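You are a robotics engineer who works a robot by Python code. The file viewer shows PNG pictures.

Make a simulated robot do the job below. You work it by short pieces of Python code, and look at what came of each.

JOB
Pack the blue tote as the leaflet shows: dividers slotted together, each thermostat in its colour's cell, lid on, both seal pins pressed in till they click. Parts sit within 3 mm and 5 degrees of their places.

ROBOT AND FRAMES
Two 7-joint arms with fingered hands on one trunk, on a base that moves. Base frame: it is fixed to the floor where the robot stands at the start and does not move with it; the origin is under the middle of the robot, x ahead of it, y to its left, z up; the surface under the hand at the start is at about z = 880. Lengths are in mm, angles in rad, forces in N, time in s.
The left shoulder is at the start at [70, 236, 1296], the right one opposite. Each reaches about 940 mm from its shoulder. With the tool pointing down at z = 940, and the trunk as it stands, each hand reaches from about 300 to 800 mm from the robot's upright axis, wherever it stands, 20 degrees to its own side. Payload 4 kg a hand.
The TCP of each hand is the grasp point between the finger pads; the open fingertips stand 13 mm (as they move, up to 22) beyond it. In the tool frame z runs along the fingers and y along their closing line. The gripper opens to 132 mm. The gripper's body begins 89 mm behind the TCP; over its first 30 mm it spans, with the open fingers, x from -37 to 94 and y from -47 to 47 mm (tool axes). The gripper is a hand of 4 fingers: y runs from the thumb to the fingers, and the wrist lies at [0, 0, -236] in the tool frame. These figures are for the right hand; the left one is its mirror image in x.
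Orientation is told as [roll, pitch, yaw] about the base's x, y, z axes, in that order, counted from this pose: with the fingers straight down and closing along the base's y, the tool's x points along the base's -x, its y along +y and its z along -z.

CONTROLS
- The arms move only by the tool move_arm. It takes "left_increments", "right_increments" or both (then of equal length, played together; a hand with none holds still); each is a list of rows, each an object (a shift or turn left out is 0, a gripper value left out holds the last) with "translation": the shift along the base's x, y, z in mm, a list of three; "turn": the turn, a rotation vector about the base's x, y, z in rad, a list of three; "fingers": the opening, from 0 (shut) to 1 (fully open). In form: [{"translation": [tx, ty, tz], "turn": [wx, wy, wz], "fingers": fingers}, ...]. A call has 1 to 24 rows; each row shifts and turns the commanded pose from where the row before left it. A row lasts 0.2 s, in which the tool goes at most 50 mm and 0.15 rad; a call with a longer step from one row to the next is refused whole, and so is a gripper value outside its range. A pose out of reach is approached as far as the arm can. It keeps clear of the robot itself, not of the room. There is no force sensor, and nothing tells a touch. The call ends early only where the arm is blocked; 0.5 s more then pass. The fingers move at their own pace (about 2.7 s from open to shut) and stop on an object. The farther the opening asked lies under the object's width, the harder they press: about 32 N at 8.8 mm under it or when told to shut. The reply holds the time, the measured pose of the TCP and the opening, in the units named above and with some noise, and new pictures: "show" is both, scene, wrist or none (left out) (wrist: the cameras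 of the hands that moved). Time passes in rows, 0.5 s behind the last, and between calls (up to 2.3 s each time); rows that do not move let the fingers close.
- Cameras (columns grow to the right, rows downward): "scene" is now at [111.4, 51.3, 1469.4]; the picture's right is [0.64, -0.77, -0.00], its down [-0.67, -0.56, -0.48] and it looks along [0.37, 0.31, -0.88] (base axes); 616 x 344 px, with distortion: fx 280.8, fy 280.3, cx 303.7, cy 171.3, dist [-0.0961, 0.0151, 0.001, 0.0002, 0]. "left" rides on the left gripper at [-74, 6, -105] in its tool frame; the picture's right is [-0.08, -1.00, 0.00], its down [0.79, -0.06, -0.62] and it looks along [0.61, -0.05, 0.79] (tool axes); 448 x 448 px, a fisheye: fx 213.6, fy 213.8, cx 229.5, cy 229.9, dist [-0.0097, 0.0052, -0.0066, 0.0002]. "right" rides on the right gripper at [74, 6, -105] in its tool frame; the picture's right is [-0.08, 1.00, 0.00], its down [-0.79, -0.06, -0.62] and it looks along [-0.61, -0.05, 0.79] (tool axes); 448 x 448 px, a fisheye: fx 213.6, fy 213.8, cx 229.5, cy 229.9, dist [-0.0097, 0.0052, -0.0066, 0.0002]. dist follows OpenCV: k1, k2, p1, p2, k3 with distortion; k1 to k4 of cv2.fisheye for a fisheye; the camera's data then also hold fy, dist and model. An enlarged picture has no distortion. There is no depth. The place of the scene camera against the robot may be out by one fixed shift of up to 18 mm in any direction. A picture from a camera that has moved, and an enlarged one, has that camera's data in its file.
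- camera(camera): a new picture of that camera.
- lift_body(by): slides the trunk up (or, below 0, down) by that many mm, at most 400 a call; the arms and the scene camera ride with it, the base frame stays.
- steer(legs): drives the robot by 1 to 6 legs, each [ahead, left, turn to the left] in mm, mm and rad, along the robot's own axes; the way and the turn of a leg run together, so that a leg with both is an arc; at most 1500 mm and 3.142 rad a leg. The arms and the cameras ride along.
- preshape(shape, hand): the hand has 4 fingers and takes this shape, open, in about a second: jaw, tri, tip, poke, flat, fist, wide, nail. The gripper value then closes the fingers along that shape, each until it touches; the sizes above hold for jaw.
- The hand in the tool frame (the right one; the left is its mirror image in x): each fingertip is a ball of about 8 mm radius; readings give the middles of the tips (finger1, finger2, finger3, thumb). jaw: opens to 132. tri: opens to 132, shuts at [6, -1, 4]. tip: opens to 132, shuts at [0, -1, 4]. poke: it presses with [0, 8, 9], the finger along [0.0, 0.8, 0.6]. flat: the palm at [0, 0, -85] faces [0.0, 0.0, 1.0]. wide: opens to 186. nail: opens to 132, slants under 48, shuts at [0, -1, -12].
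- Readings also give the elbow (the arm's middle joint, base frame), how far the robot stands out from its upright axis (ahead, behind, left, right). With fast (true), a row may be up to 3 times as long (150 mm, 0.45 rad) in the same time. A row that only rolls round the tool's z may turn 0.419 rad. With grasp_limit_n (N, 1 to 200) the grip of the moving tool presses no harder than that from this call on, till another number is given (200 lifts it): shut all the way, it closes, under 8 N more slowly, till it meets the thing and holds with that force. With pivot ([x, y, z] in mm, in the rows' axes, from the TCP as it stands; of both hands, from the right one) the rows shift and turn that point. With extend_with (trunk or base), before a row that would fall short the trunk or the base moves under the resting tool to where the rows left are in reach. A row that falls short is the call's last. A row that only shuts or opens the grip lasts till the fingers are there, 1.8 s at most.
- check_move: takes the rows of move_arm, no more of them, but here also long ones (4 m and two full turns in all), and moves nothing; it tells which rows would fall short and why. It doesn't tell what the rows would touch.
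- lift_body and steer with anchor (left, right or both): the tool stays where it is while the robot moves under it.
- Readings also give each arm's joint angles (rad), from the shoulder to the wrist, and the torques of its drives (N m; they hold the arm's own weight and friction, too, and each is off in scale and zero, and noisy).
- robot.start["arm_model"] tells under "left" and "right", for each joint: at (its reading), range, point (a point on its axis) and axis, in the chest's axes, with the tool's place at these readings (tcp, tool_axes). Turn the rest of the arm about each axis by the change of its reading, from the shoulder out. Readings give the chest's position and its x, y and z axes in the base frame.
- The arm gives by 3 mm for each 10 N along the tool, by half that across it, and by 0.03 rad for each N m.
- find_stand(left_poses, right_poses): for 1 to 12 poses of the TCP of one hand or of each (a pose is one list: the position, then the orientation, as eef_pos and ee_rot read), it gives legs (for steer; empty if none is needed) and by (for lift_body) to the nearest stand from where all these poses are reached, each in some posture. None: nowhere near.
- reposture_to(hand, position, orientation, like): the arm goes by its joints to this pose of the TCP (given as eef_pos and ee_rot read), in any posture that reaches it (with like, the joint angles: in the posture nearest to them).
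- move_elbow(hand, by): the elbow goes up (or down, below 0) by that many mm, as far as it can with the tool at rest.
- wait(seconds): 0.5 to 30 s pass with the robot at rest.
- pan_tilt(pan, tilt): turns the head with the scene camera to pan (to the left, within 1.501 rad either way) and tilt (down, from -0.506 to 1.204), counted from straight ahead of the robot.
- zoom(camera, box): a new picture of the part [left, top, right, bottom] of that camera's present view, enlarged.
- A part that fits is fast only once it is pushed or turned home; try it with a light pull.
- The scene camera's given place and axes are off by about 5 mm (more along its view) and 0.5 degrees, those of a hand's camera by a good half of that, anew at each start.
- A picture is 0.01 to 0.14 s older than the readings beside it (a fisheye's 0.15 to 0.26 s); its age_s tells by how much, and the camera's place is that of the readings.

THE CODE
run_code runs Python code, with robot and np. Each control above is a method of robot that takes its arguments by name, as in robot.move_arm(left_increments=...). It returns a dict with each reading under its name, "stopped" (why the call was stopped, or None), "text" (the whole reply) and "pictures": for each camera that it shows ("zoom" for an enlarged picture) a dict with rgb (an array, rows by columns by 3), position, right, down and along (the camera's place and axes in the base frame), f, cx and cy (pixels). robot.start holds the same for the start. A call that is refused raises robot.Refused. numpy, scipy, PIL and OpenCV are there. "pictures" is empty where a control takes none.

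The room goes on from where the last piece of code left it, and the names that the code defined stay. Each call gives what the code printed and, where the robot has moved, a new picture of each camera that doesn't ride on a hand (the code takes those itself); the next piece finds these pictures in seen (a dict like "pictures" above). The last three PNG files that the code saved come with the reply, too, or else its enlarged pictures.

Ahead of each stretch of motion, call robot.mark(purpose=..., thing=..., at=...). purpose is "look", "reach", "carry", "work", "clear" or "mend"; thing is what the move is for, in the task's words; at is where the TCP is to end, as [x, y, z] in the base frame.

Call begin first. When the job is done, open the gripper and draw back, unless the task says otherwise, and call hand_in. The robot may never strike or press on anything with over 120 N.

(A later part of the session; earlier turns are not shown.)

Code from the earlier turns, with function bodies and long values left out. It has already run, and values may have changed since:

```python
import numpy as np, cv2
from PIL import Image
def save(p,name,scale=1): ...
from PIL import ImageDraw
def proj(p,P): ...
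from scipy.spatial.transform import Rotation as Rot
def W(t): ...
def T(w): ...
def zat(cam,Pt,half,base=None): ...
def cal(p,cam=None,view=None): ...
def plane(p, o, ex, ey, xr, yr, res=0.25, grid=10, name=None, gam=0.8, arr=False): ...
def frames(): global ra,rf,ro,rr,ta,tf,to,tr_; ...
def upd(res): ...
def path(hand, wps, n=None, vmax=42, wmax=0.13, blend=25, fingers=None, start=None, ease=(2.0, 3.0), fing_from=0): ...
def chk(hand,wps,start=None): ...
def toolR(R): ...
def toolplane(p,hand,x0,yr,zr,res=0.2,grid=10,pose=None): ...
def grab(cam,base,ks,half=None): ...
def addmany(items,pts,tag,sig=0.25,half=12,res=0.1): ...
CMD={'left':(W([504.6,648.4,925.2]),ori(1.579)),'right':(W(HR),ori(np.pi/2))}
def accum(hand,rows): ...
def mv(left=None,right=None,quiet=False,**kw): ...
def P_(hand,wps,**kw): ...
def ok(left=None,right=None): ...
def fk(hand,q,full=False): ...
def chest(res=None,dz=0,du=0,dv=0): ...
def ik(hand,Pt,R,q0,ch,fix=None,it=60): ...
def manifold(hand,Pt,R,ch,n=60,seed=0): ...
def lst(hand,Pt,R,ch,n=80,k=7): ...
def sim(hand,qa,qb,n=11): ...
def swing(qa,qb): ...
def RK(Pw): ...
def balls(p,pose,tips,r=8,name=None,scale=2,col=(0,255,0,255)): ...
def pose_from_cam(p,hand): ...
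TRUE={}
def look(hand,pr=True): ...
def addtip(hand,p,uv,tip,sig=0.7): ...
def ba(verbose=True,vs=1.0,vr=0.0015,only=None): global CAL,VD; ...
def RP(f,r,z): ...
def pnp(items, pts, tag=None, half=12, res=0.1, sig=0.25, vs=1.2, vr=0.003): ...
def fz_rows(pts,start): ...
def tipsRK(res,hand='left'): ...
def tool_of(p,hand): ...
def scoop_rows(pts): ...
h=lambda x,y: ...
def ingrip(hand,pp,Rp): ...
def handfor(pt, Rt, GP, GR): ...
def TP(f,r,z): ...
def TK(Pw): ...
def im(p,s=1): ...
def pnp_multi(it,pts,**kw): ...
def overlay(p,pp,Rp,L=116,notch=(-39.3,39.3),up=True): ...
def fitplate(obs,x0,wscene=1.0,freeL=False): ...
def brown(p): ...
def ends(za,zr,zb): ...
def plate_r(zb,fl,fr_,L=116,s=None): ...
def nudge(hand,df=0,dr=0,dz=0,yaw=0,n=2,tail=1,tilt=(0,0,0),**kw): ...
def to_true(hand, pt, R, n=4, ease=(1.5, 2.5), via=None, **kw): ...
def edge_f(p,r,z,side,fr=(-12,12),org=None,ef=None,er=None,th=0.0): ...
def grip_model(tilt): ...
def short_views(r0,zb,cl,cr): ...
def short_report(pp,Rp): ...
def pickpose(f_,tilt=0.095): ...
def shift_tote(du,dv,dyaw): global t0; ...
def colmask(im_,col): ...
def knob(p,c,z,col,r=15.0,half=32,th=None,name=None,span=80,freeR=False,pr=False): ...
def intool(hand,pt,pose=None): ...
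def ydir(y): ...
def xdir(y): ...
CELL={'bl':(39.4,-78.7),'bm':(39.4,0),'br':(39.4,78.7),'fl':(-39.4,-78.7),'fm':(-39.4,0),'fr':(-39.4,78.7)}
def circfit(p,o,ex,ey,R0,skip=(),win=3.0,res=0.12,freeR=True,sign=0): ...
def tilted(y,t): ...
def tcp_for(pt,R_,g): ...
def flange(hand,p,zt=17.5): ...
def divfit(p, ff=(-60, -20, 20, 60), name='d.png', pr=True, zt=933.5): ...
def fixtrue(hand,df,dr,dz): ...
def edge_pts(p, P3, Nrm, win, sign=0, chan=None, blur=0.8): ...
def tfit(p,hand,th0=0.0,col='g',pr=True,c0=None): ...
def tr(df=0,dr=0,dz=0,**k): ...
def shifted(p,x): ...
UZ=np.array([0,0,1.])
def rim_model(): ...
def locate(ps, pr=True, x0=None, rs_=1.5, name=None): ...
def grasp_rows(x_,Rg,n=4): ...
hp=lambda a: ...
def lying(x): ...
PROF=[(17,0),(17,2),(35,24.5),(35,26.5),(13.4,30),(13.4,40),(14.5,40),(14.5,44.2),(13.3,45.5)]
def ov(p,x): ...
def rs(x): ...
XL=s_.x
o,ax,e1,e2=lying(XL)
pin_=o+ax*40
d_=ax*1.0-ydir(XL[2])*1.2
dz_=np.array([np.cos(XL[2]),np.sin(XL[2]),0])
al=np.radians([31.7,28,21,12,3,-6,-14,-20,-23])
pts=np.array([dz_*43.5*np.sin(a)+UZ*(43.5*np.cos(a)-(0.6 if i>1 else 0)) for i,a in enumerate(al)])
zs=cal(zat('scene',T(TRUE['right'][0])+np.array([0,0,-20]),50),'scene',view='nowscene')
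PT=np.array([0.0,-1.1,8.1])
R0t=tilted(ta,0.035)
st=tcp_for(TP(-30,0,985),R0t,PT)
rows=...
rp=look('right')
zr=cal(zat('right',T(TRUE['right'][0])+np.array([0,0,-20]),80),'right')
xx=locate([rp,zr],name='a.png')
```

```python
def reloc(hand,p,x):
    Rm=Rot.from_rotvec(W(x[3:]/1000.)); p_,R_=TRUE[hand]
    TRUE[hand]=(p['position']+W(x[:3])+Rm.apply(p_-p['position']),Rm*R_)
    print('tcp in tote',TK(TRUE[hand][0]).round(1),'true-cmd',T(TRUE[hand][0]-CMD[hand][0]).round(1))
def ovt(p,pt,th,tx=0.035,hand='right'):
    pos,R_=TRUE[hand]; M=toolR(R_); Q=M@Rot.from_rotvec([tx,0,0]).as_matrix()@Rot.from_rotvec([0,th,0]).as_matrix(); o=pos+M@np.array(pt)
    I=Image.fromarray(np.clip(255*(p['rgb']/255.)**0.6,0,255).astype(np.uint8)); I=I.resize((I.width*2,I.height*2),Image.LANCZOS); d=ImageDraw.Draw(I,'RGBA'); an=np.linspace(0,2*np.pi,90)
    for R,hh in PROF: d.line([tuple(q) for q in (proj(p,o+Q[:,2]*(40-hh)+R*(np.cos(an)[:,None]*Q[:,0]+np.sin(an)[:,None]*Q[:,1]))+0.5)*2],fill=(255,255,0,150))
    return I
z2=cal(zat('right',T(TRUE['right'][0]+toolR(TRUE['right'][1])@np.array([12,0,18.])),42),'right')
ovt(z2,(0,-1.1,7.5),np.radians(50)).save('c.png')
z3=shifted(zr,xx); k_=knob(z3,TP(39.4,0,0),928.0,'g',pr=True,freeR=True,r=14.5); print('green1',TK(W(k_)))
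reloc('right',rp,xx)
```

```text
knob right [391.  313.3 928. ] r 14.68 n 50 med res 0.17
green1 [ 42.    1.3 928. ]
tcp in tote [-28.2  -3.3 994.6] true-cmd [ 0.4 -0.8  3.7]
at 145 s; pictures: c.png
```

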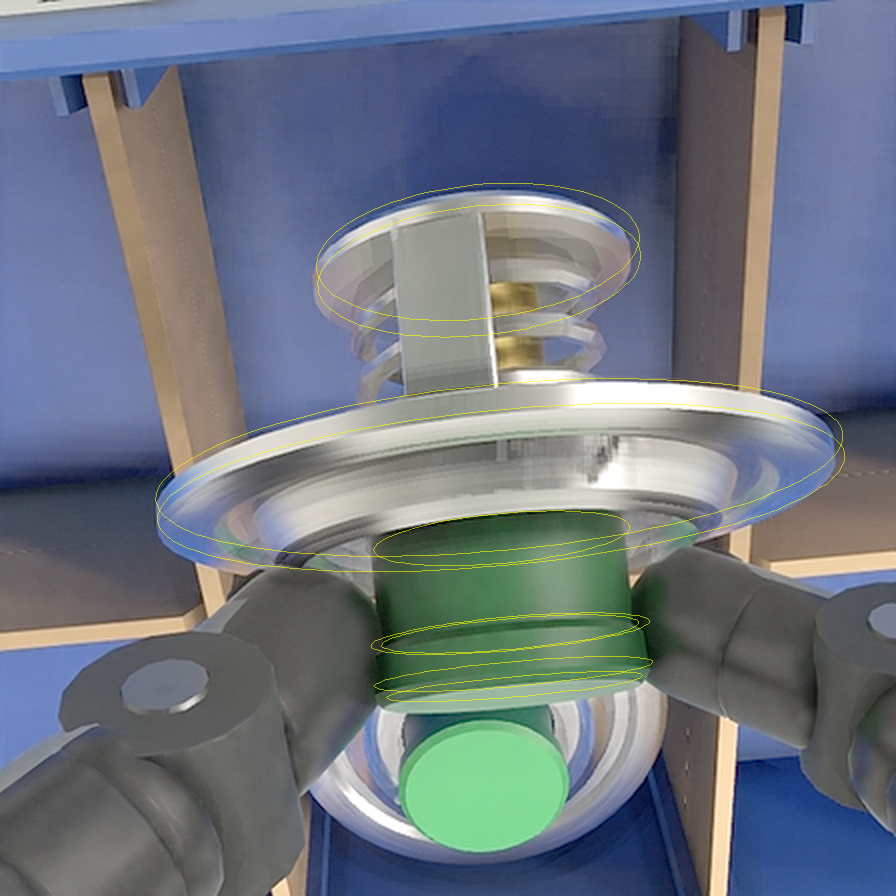

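```python
PT=np.array([-0.6,-1.2,7.2])
def via_tote(pts,g):
    cur=TRUE['right'][0]+toolR(TRUE['right'][1])@g; rows=[]
    for q in pts:
        w_=W(TP(*q)); rows.append({'translation':(w_-cur).tolist()}); cur=w_
    return rows
robot.mark(purpose='mend',thing='green thermostat, stood upright against the front wall',at=W(TP(-39.4,-1,976)).tolist())
rows=via_tote([(-29.5,0,980),(-30,0,966),(-30.5,0,953),(-33,0,948),(-36,0,948.5),(-39,0,953),(-43,0,959),(-48,0,964),(-53.5,0,968),(-58.5,0,970),(-61.5,0,971),(-61.5,0,971),(-55,0,971),(-45,0,970.5),(-39.4,0,970)],PT)+[{},{}]
assert ok(right=rows)
res=mv(right=rows)
rp=look('right')
zr=cal(zat('right',T(TRUE['right'][0])+np.array([0,0,-20]),80),'right')
z2=cal(zat('right',T(TRUE['right'][0])+np.array([0,0,-16]),48),'right')
x_,GF=tfit(z2,'right',c0=[-0.6,-1.1,3,0.035,0],wins=(3,1.2,0.7)); tfit.img.save('k.png')
xx=locate([rp,zr]); reloc('right',rp,xx); print('flange in tote',TK(TRUE['right'][0]+toolR(TRUE['right'][1])@GF)); o_=divfit(shifted(zr,xx))
```

```text
t 148.8 stopped None
right [308.1 313.5 973.1] [0.043 0.002 0.008] open 25.9 q [ 1.86 -0.15 -1.83  1.95 -1.15  0.14  2.09] elb [ 381.   43. 1385.]
   tips [[22.8, 77.4, 2.6], [0.3, 17.4, 3.8], [-23.3, 77.9, 4.3], [0.2, -21.4, 3.2]] tq [15.4, 3.53, 8.27, -0.68, 0.09, -0.15, -0.13]
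base [-71.2, 181.0, 0.28] chest [-63.9, 189.9, 1295.1]
   err [-0.4 -1.6 -0.4] [ 0.0045  0.0002 -0.0016]
right by camera [309.  313.2 973.7] [0.0422 0.0007 0.0083] - cmd [ 0.5 -1.9  0.2] [ 0.0037 -0.0011 -0.0012]
knob edge in tool [-2.67 -1.63  3.8 ] tilt about x,y deg [2.6 6.2] flange in tool [-0.67 -2.47 22.28] res 0.05
located: shift [2.17 0.25 3.09] mrad [0.3 5.5 2.2] n 262 med 0.23
tcp in tote [-38.3  -0.2 976.4] true-cmd [ 2.1 -1.5  2.9]
flange in tote [-37.8   1.3 954. ]
L [(-65, -0.3), (-55, -0.2), (-45, -0.2), (-35, -0.5), (-25, -1.0), (15, -0.1), (25, -0.1), (35, -0.1), (45, -0.1), (55, -0.1), (65, -0.0)]
R [(-65, -0.7), (-55, -0.7), (35, -0.9), (45, -0.9), (55, -0.9), (65, -0.8)]
long [(-105, -0.5), (-95, -0.6), (-85, -0.6), (-75, -0.8), (75, -1.1), (85, -0.7), (95, -0.7), (105, -0.8)]
at 149 s; pictures: scene, k.png, d.png
```

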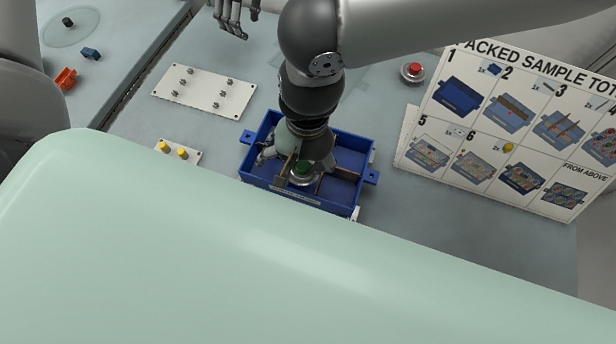

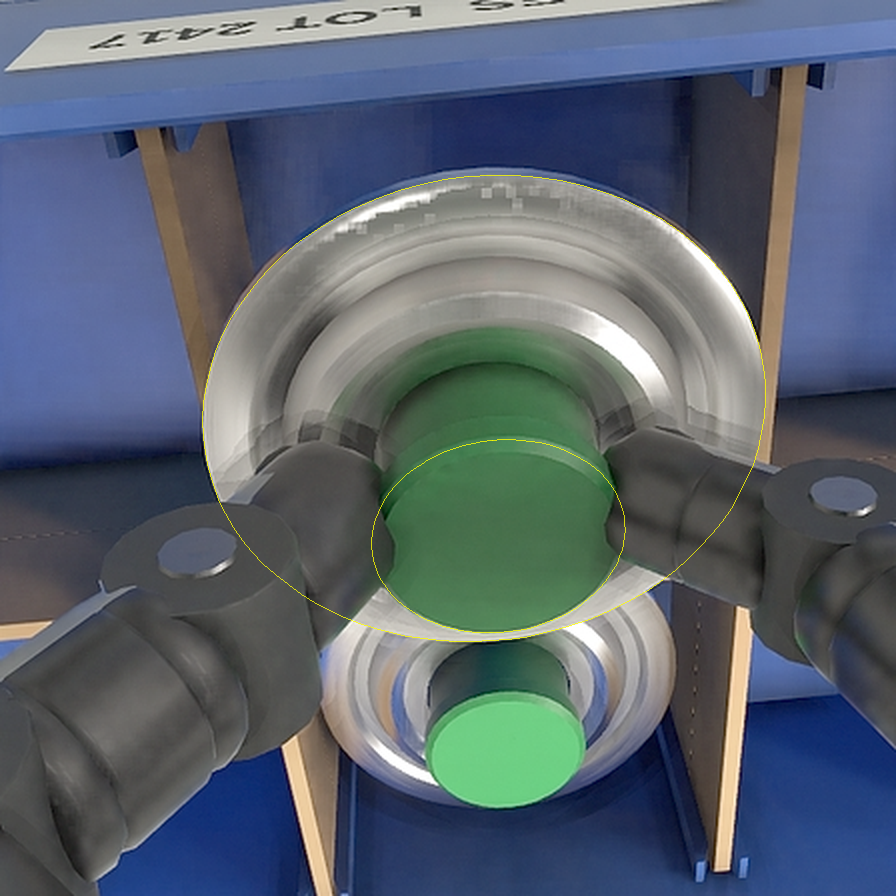

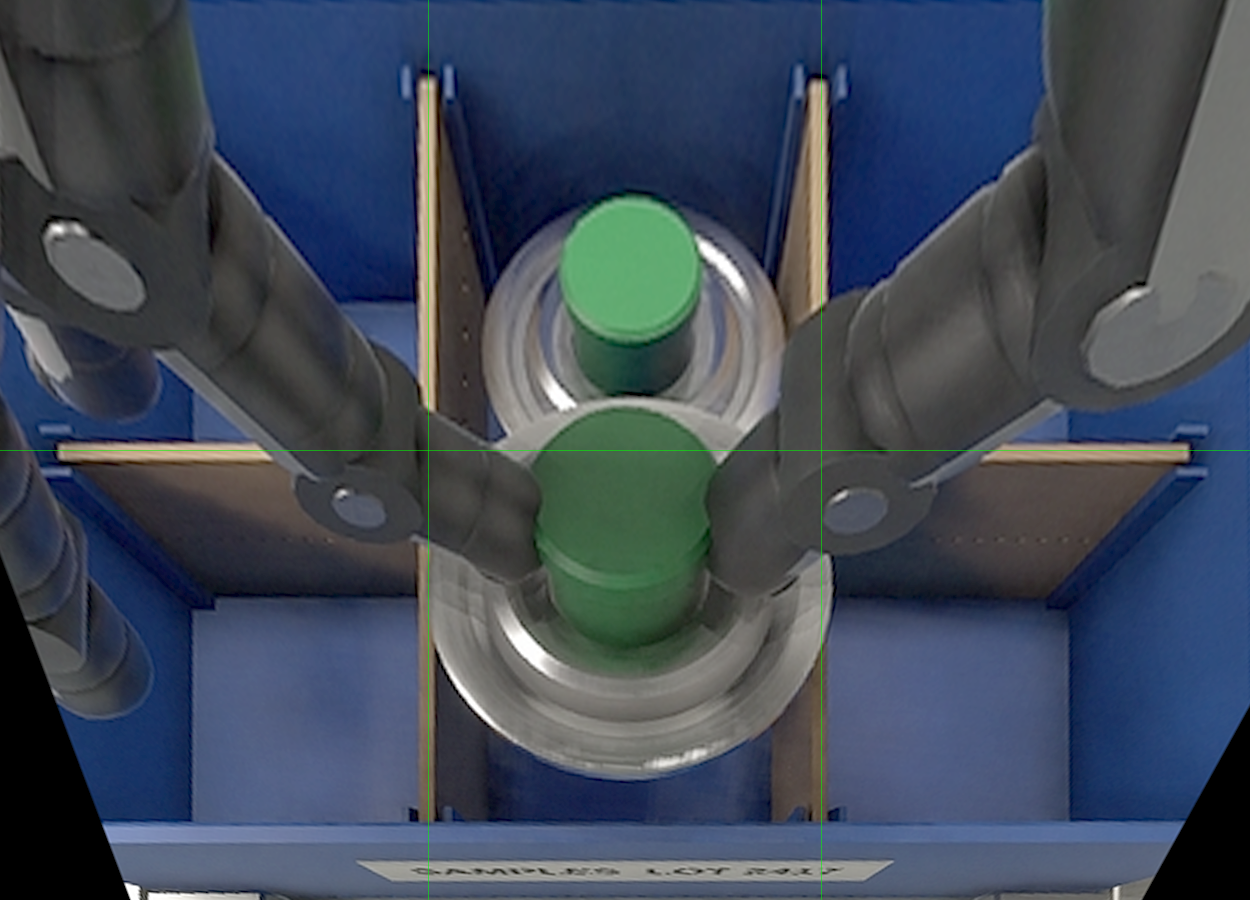

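```python
robot.mark(purpose='carry',thing='green thermostat into the front middle cell',at=W(TP(-39,-1.6,934)).tolist())
rows=[tr(-1.1,-1.4,-1),tr(0,-0.1,-4),tr(0,0,-7),tr(0,0,-9),tr(0.3,0,-9),tr(0.5,0,-7),tr(0.2,0,-3),{}]
res=mv(right=rows)
rp=look('right')
zr=cal(zat('right',T(TRUE['right'][0])+np.array([0,0,-10]),80),'right')
z2=cal(zat('right',T(TRUE['right'][0])+np.array([0,0,-12]),52),'right')
x_,GF=tfit(z2,'right',c0=x_,wins=(2,1.2,0.7)); tfit.img.save('k.png')
xx=locate([rp,zr]); reloc('right',rp,xx); print('flange in tote',TK(TRUE['right'][0]+toolR(TRUE['right'][1])@GF)); o_=divfit(shifted(zr,xx),name=None)
zs=zat('scene',TP(-39.4,0,930),55); save(zs,'s.png',2)
```

```text
t 150.6 stopped None
right [307.6 316.1 934.8] [0.043 0.    0.008] open 25.9 q [ 1.8  -0.18 -1.91  1.91 -1.1   0.07  2.07] elb [ 384.   53. 1364.]
   tips [[22.8, 77.4, 2.6], [0.3, 17.4, 3.8], [-23.3, 77.9, 4.3], [0.2, -21.4, 3.2]] tq [15.45, 3.88, 8.09, -0.19, 0.23, -0.14, -0.2]
base [-71.2, 181.0, 0.28] chest [-65.3, 189.7, 1296.1]
   err [-0.8 -0.5  1.3] [ 0.0045 -0.0018 -0.0016]
right by camera [308.3 315.2 935.9] [ 0.0407 -0.0004  0.0103] - cmd [-0.1 -1.4  2.4] [ 0.0023 -0.0023  0.0007]
knob edge in tool [-2.53 -1.7   3.61] tilt about x,y deg [2.1 6.3] flange in tool [-0.49 -2.4  22.09] res 0.08
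located: shift [0.84 0.13 1.88] mrad [-0.4  2.9  0.1] n 240 med 0.27
tcp in tote [-40.1  -1.9 937.5] true-cmd [ 0.4 -1.3  4. ]
flange in tote [-39.7  -0.4 915.4]
L [(-65, 0.2), (-55, 0.2), (15, 0.2), (25, 0.2), (35, 0.2), (45, 0.2), (55, 0.2), (65, 0.2)]
R [(-65, -0.7), (-55, -0.7), (15, -0.7), (25, -0.6), (35, -0.7), (45, -0.7), (55, -0.6), (65, -0.7)]
long [(-25, -0.5), (-15, -0.6), (-5, -0.6), (5, -0.6), (15, -0.7), (25, -0.5), (105, -0.8)]
at 151 s; pictures: scene, k.png, s.png
```

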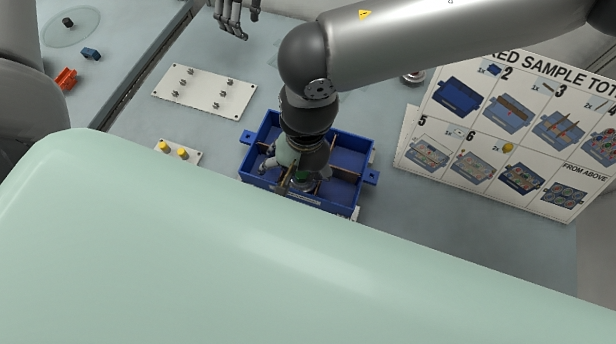

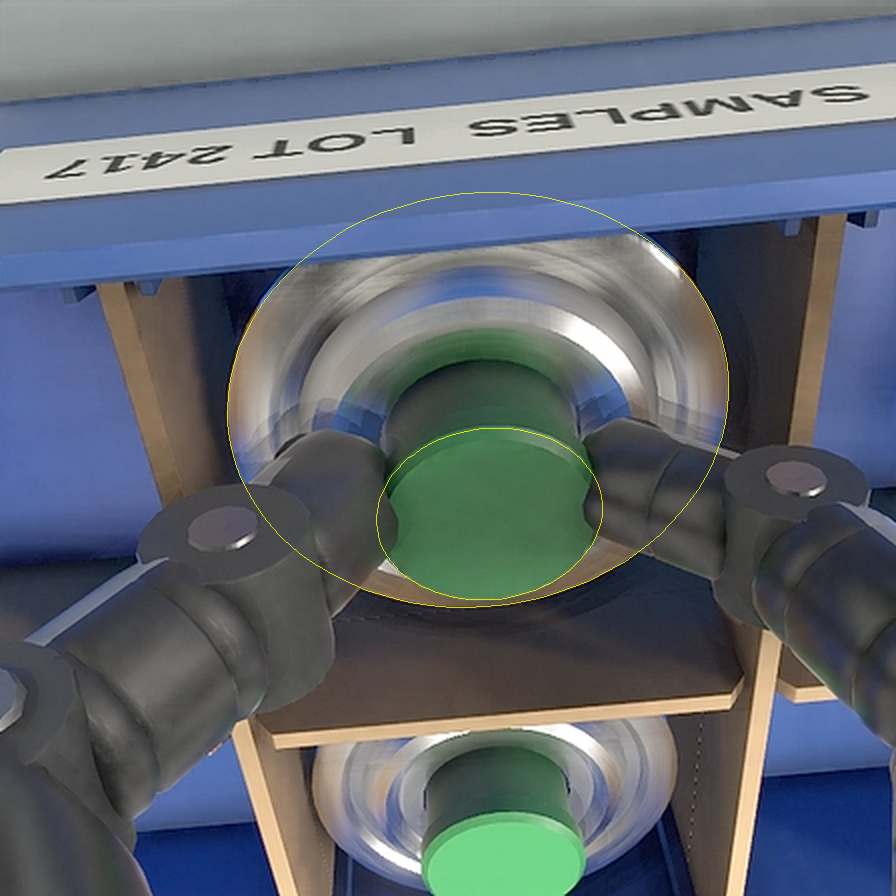

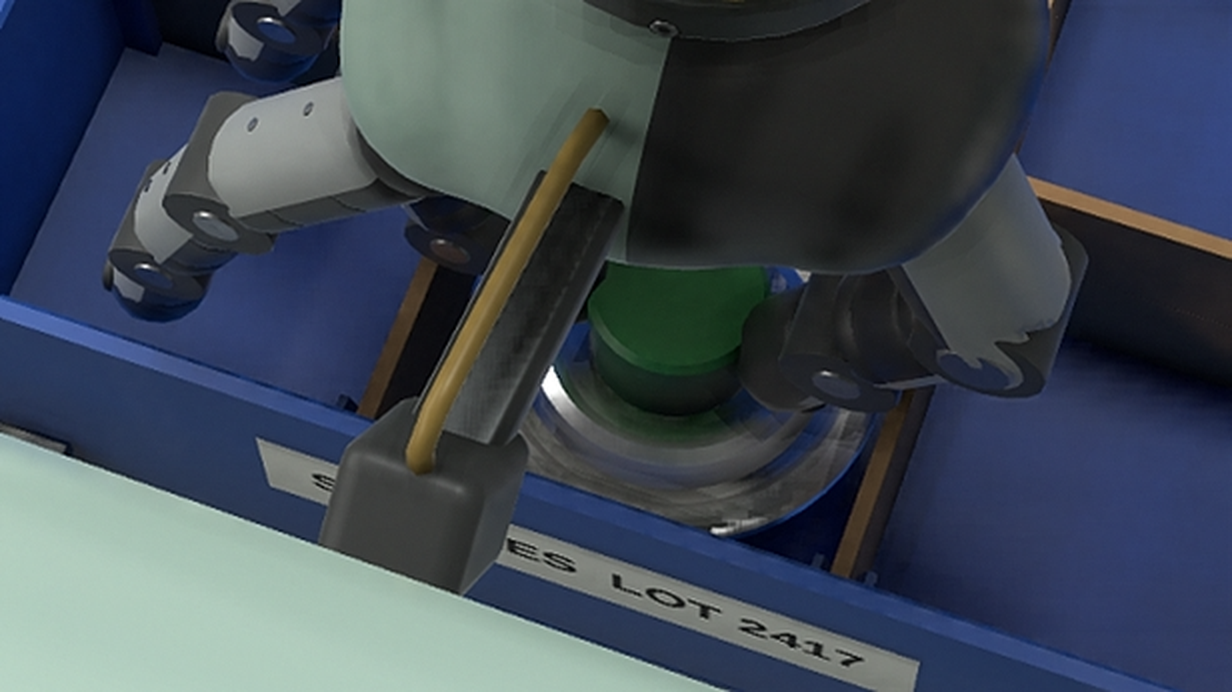

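```python
res=mv(right=[tr(1.7,0.3,-2),tr(0,0,-2),{}])
robot.mark(purpose='clear',thing='green thermostat in the front middle cell',at=W(TP(-38,-1,975)).tolist())
res=mv(right=[{'fingers':36/132},{},tr(0,0,4),tr(0,0,14),tr(0,0,18),{}])
rp=look('right')
zr=cal(zat('right',TP(-10,0,925),85),'right'); save(zr,'c.png',2)
xx=locate([rp,zr]); z3=shifted(zr,xx); o_=divfit(z3,name=None)
def seat(p,cell,col,zk=927.6,pr=True):
    f0,r0=CELL[cell]; k_=knob(p,TP(f0,r0,0),zk,col,freeR=True,r=14.5,half=24); k2=knob(p,TP(f0,r0,0),zk,col,r=14.5,half=24)
    d=TK(W(k2))[:2]-(f0,r0); 
    if pr: print(cell,'off (f,r)',d.round(1),'free fit',(TK(W(k_))[:2]-(f0,r0)).round(1),'cam at',TK(p['position']).round(0))
    return d
seat(z3,'fm','g'); seat(z3,'bm','g')
zs=zat('scene',TP(0,0,925),70); save(zs,'s.png',2)
```

```text
t 151.4 stopped None
right [309.5 313.5 930.6] [0.043 0.    0.008] open 26.4 q [ 1.79 -0.18 -1.92  1.91 -1.1   0.06  2.06] elb [ 388.   52. 1362.]
   tips [[22.8, 77.4, 2.6], [0.3, 17.4, 3.8], [-23.3, 77.9, 4.3], [0.2, -21.4, 3.2]] tq [15.39, 3.76, 7.16, -0.75, 0.02, -0.13, -0.21]
base [-71.2, 181.0, 0.28] chest [-65.7, 189.5, 1296.1]
   err [-0.6 -2.8  1.1] [ 0.0045 -0.0018 -0.0016]
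t 154.2 stopped None
right [309.1 315.  965.6] [0.043 0.002 0.008] open 36.2 q [ 1.85 -0.16 -1.84  1.94 -1.14  0.12  2.08] elb [ 384.   45. 1380.]
   tips [[22.6, 102.2, -12.0], [-0.5, 25.8, 4.5], [-23.5, 102.1, -10.9], [-0.1, -27.1, 2.6]] tq [15.97, 3.38, 8.29, -0.5, 0.04, 0.02, -0.13]
base [-71.2, 181.0, 0.28] chest [-65.3, 189.6, 1296.1]
   err [-1.  -1.4  0.1] [ 0.0045  0.0002 -0.0016]
right by camera [310.6 314.5 967. ] [ 0.0428 -0.0003  0.0079] - cmd [ 0.5 -1.8  1.5] [ 0.0043 -0.0021 -0.0017]
located: shift [ 1.97 -0.89  2.18] mrad [3.  2.6 2.8] n 266 med 0.23
L [(-65, -0.0), (-55, -0.1), (-45, -0.1), (-35, -0.1), (15, -0.0), (25, -0.0), (35, -0.1), (45, -0.1), (55, -0.1), (65, -0.0)]
R [(25, -0.7), (35, -0.7), (45, -0.7), (55, -0.7), (65, -0.7)]
long [(-95, 0.5), (-85, 0.1), (-25, 0.3), (-15, 0.3), (-5, 0.2), (5, 0.2), (15, 0.2), (25, 0.2), (85, -0.1), (95, 0.0), (105, -0.0)]
fm off (f,r) [4.6 0.3] free fit [4.7 0.3] cam at [-111.    5. 1075.]
bm off (f,r) [3.7 1. ] free fit [4.2 1.1] cam at [-111.    5. 1075.]
at 154 s; pictures: scene, c.png, s.png
```

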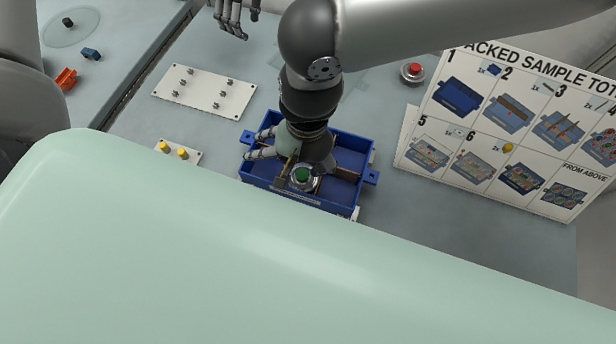

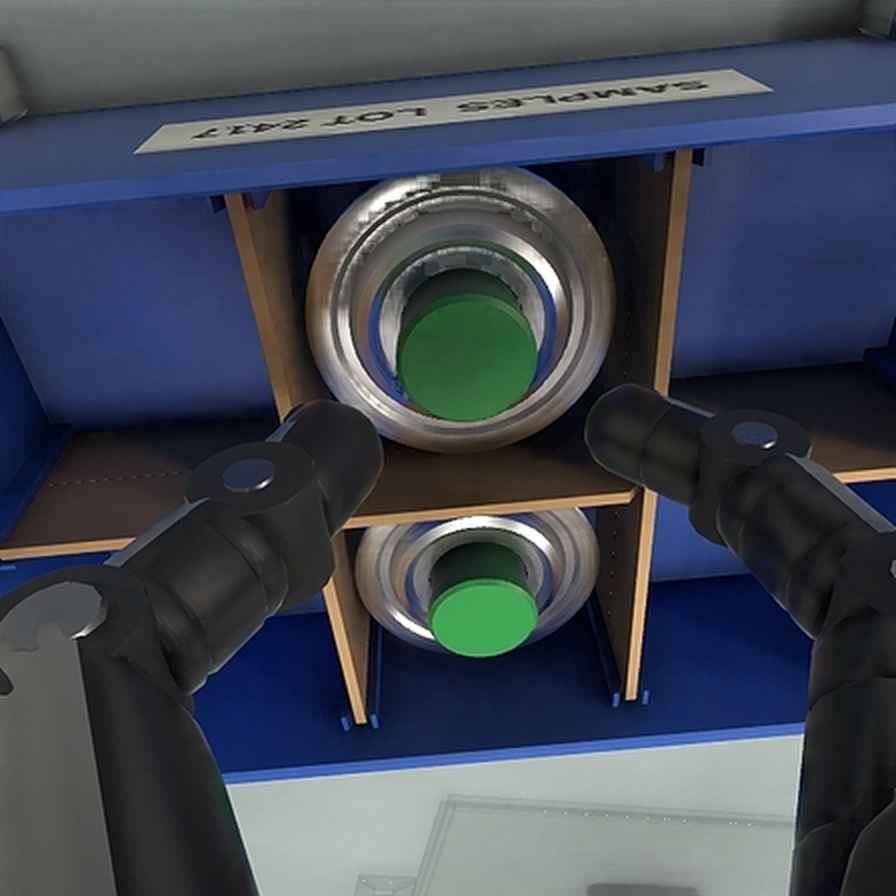

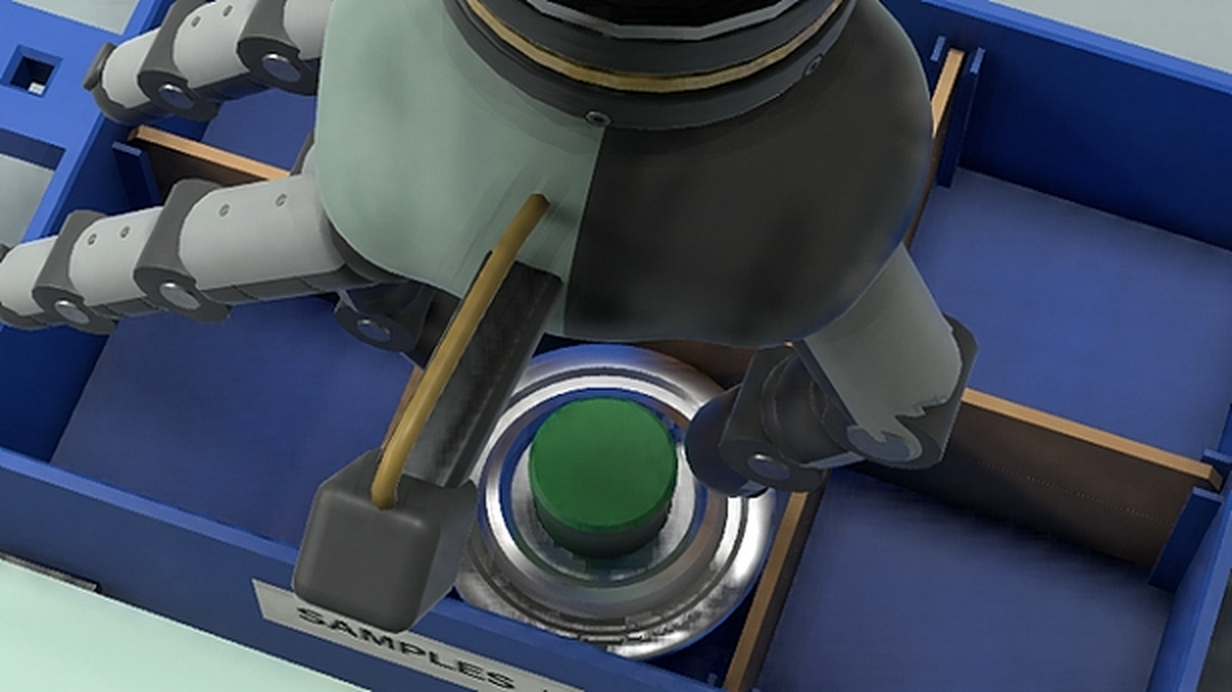

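```python
plane(z3,TP(-1.8,0,883.3),tr_,UZ,(-75,75),(-10,60),0.12,grid=5,gam=0.55,name='a.png')
z4=shifted(cal(zat('right',TP(-36,0,915),45),'right'),xx)
for zf in (908,909.8,912):
    q,e=circfit(z4,TP(-36.5,0,zf),tr_,tf,35,skip=((270,45),),win=1.8); print(zf,(q+[0,-36.5,0]).round(2),round(e,2))
for zk in (926,928,930):
    k_=knob(z4,TP(-36,0,0),zk,'g',freeR=True,r=14.5,half=24,pr=True); print(TK(W(k_)))
circfit.img.save('k.png')
```

```text
908 [  0.26 -34.59  35.53] 0.04
909.8 [  0.32 -35.41  35.14] 0.05
912 [  0.37 -36.43  34.68] 0.05
knob right [314.9 313.2 926. ] r 14.84 n 50 med res 0.03
[-34.    0.3 926. ]
knob right [313.9 313.2 928. ] r 14.64 n 50 med res 0.03
[-35.1   0.3 928. ]
knob right [312.9 313.1 930. ] r 14.44 n 50 med res 0.03
[-36.1   0.4 930. ]
at 154 s; pictures: a.png, k.png
```

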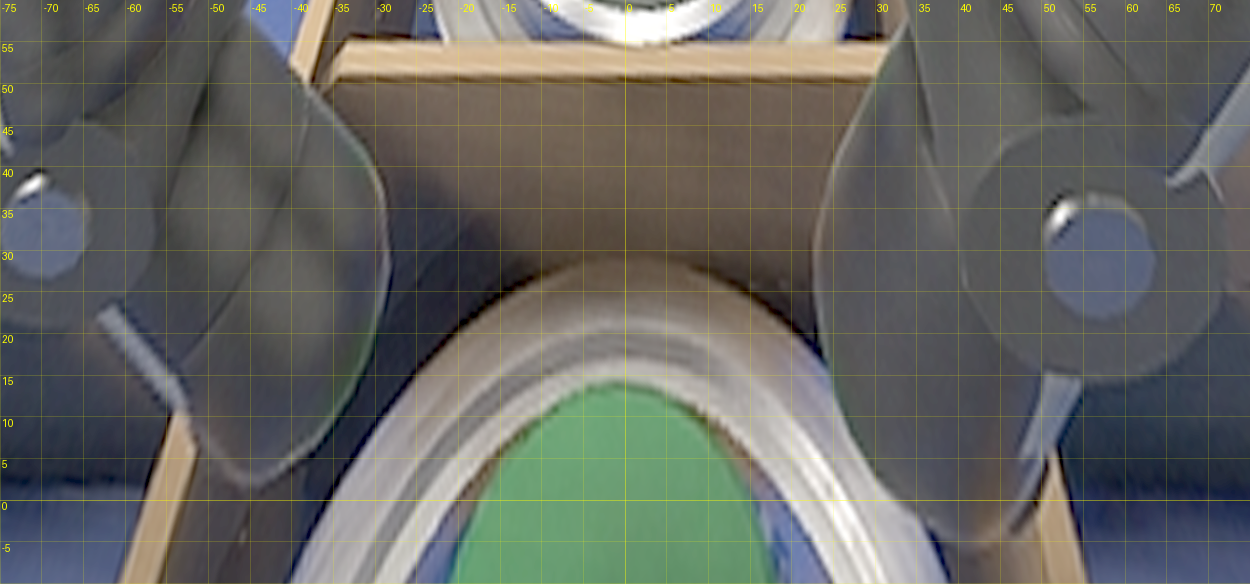

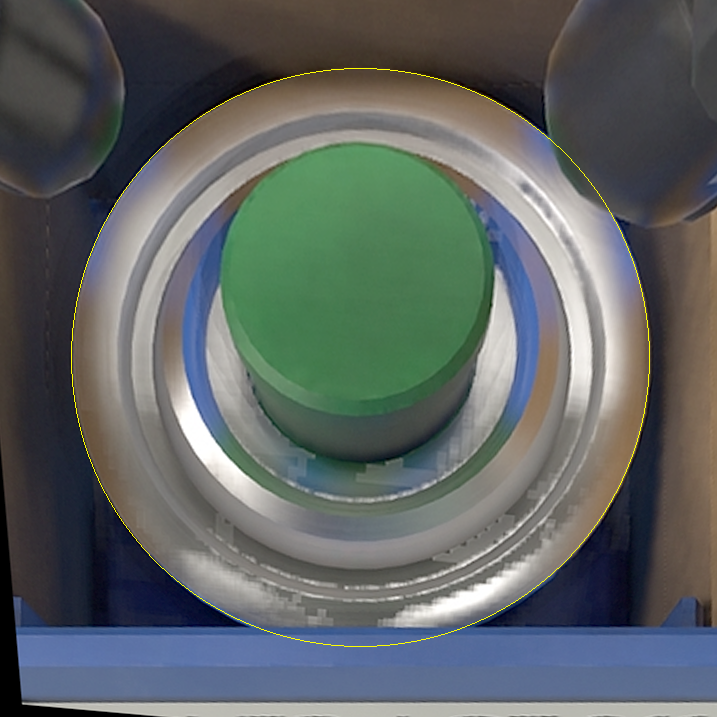

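```python
reloc('right',rp,xx)
ZK=929.3
kp=TP(-35.8,0.3,ZK); KT=np.array([-0.8,-1.2,3.8])
tg=tcp_for(kp,R0t,KT); print(tg, T(CMD['right'][0]))
robot.mark(purpose='mend',thing='green thermostat touching the long divider',at=W(tg).tolist())
rows=path('right',[(tg+np.array([0,0,20]),None),(tg,None)],start=TRUE['right'],n=5,blend=8)+[{'fingers':22/132},{},{}]
res=mv(right=rows,grasp_limit_n=8)
rp=look('right')
z2=cal(zat('right',T(TRUE['right'][0])+np.array([0,0,-12]),52),'right')
x_,GF=tfit(z2,'right',c0=[-0.8,-1.2,3.8,0.04,0],wins=(2,1.2,0.7)); tfit.img.save('k.png')
```

```text
tcp in tote [-36.7  -0.7 969. ] true-cmd [ 2.1 -2.1  3.5]
[312.33289453 314.21641126 933.13966416] [310.10658455 316.308033   965.50767552]
t 156.9 stopped None
right [309.  314.  929.5] [0.048 0.    0.008] open 26.6 q [ 1.8  -0.18 -1.92  1.91 -1.09  0.06  2.06] elb [ 382.   52. 1362.]
   tips [[22.4, 85.5, -0.3], [-0.2, 19.0, 3.7], [-22.6, 88.6, -1.2], [0.0, -21.5, 2.8]] tq [14.67, 3.21, 7.07, 0.03, 0.05, 0.08, -0.16]
base [-71.2, 181.0, 0.28] chest [-64.6, 188.8, 1295.6]
   err [-1.2 -2.3 -0.2] [ 0.0095 -0.0018 -0.0016]
right by camera [309.  313.  932.3] [ 0.0453 -0.0006  0.0085] - cmd [-1.2 -3.3  2.6] [ 0.0069 -0.0024 -0.0011]
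knob edge in tool [-1.32 -1.    3.38] tilt about x,y deg [2.9 0.3] flange in tool [-1.22 -1.94 21.95] res 0.06
at 157 s; pictures: scene, k.png
```

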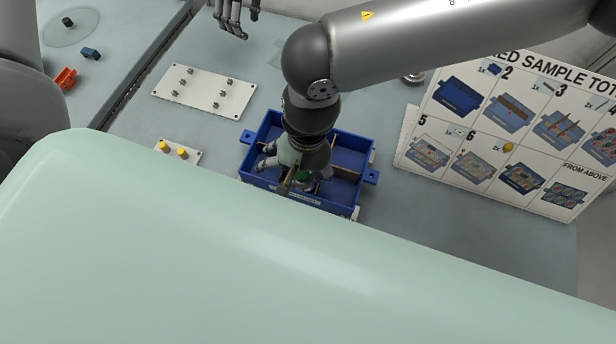

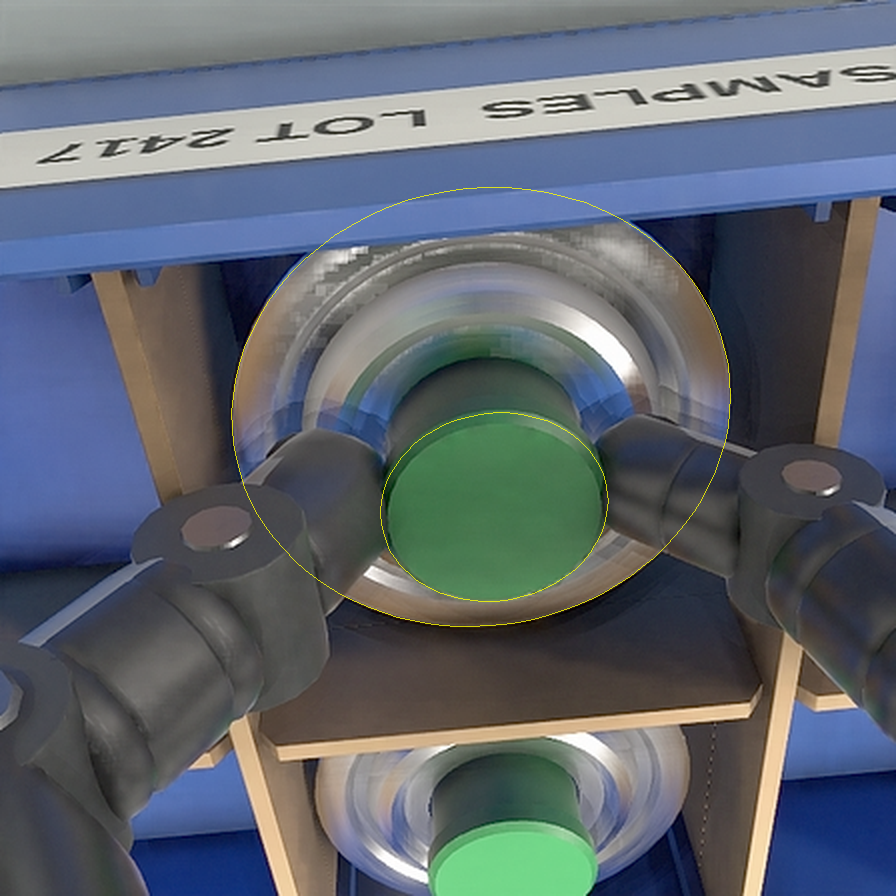

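```python
zr=cal(zat('right',T(TRUE['right'][0])+np.array([0,0,-5]),80),'right')
def rel_div(p,hand,g,rp=None,name=None):
    # place of tool point g relative to the dividers' tops as seen in the same picture
    xx=locate([rp,p] if rp is not None else [p]); q=shifted(p,xx); o=divfit(q,name=name,pr=False); reloc(hand,p,xx)
    med=lambda a:(np.median([b for _,b,w in a if 1.5<w<4]) if len([1 for _,b,w in a if 1.5<w<4]) else np.nan)
    L_,R_,G_=med(o['L']),med(o['R']),med(o['long']); k=TK(TRUE[hand][0]+toolR(TRUE[hand][1])@g)
    print('dividers L,R,long',np.round([L_,R_,G_],2),'point',k.round(1)); return k,(L_,R_,G_),q
k,dv,q_=rel_div(zr,'right',GF,rp)
```

```text
located: shift [2.79 0.81 0.69] mrad [-0.1  0.9  2.4] n 247 med 0.26
tcp in tote [-37.2  -0.6 932.9] true-cmd [ 1.5 -2.3  3.2]
dividers L,R,long [ 0.15 -0.83 -0.19] point [-36.    0.4 910.9]
at 157 s; pictures: 759_zoom.png
```

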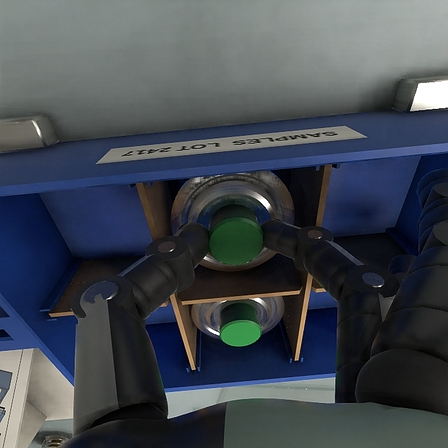

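```python
res=mv(right=[tr(-1.5,-0.3,0.6),tr(-1.7,-0.3,0),{},{}])
rp=look('right')
z2=cal(zat('right',T(TRUE['right'][0])+np.array([0,0,-12]),52),'right')
x_,GF=tfit(z2,'right',c0=x_,wins=(1.5,1.0,0.7)); tfit.img.save('k.png')
zr=cal(zat('right',T(TRUE['right'][0])+np.array([0,0,-5]),80),'right')
k,dv,q_=rel_div(zr,'right',GF,rp)
```

```text
t 157.9 stopped None
right [306.3 313.8 930.4] [0.044 0.    0.01 ] open 26.6 q [ 1.8  -0.18 -1.91  1.92 -1.1   0.06  2.07] elb [ 385.   54. 1363.]
   tips [[22.6, 76.9, 4.2], [-0.2, 19.0, 3.7], [-22.5, 85.5, 0.3], [0.0, -21.5, 2.8]] tq [15.42, 2.37, 8.12, -0.37, 0.33, 0.09, -0.22]
base [-71.2, 181.0, 0.28] chest [-64.5, 188.8, 1295.5]
   err [-0.6 -3.1  0.1] [ 0.0055 -0.0018  0.0004]
right by camera [306.6 314.7 931.6] [0.043  0.0016 0.0066] - cmd [-0.4 -2.2  1.4] [ 0.0046 -0.0003 -0.003 ]
knob edge in tool [-1.2  -1.25  3.59] tilt about x,y deg [2.  0.1] flange in tool [-1.16 -1.89 22.18] res 0.08
located: shift [ 2.17 -0.85  1.59] mrad [-0.2  2.5  1.3] n 230 med 0.27
tcp in tote [-40.4  -0.6 933. ] true-cmd [ 1.5 -2.9  2.8]
dividers L,R,long [ 0.21 -0.65 -0.35] point [-39.4   0.4 910.8]
at 158 s; pictures: scene, k.png
```

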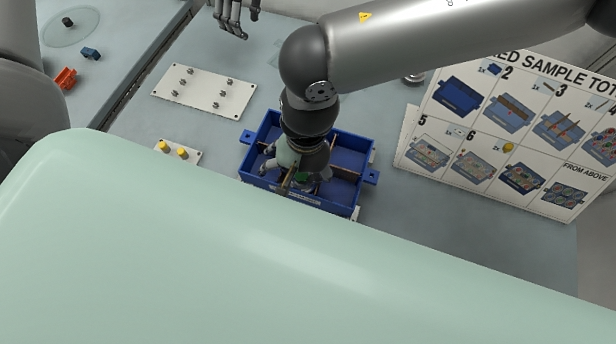

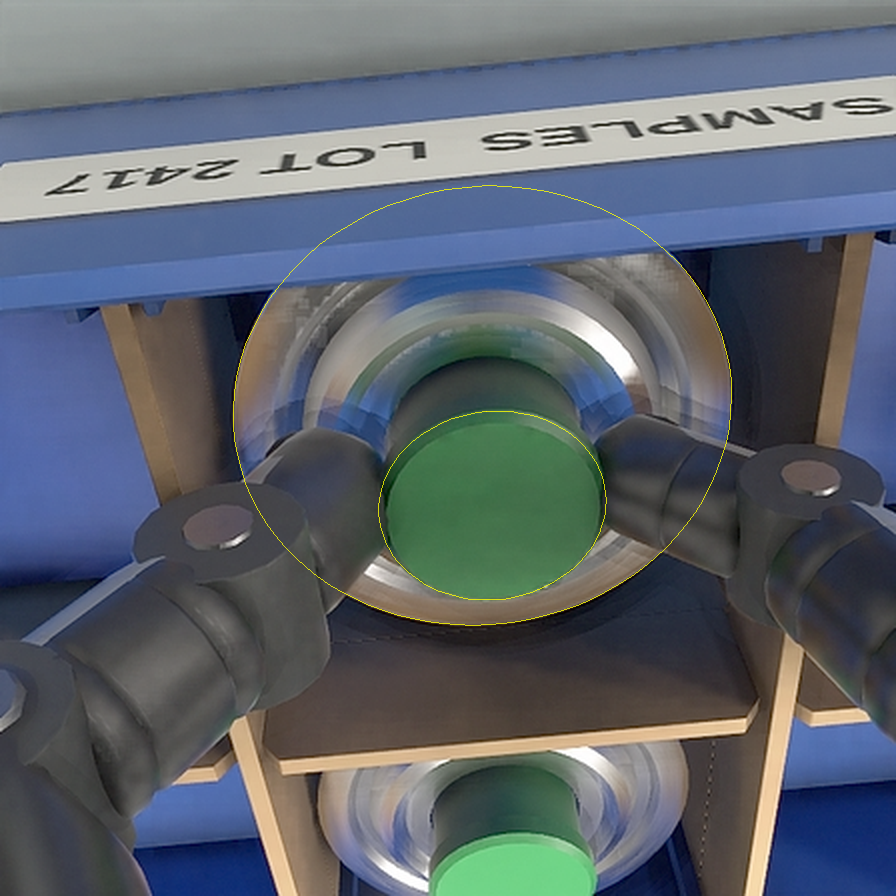

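```python
robot.mark(purpose='clear',thing='green thermostat in the front middle cell',at=W(TP(-40,-1,990)).tolist())
res=mv(right=[tr(0,0,-0.6),{'fingers':36/132},{},tr(0,0,4),tr(0,0,14),tr(0,0,22),tr(0,0,14),{}])
rp=look('right'); save(rp,'r.png',2)
zr=cal(zat('right',TP(-10,0,925),85),'right')
xx=locate([rp,zr]); z3=shifted(zr,xx); o_=divfit(z3,name=None)
seat(z3,'fm','g',929.3); seat(z3,'bm','g',929.3)
```

```text
t 160.8 stopped None
right [305.8 315.1 984.2] [0.041 0.001 0.007] open 36.6 q [ 1.88 -0.14 -1.8   1.96 -1.17  0.16  2.1 ] elb [ 378.   44. 1392.]
   tips [[23.6, 100.3, -9.7], [-0.3, 26.2, 5.2], [-23.0, 99.3, -9.4], [0.4, -28.0, 2.6]] tq [15.32, 3.45, 7.79, -1.04, 0.1, -0.04, -0.13]
base [-71.2, 181.0, 0.28] chest [-64.5, 189.0, 1295.6]
   err [-1.2 -1.8  0.5] [ 0.0025 -0.0009 -0.0026]
right by camera [305.2 314.6 986.3] [0.041  0.0009 0.0096] - cmd [-1.8 -2.2  2.6] [ 0.0025 -0.001   0.    ]
located: shift [ 2.45 -0.09  0.76] mrad [1.9 1.2 0.2] n 278 med 0.2
L [(-65, -0.3), (-55, -0.3), (-45, -0.3), (-35, -0.3), (-25, -0.3), (15, -0.2), (25, -0.2), (35, -0.2), (45, -0.2), (55, -0.2), (65, -0.1)]
R [(-45, -1.0), (-35, -0.9), (15, -1.3), (25, -0.9), (35, -0.9), (45, -0.8), (55, -0.8), (65, -0.8)]
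long [(-85, 0.1), (-25, 0.2), (-15, 0.2), (-5, 0.1), (5, 0.1), (15, 0.1), (25, 0.4), (85, 0.1), (95, 0.1), (105, 0.1)]
fm off (f,r) [0.2 0.1] free fit [0.4 0.1] cam at [-116.    4. 1093.]
bm off (f,r) [1.6 1. ] free fit [2. 1.] cam at [-116.    4. 1093.]
at 161 s; pictures: scene, r.png
```

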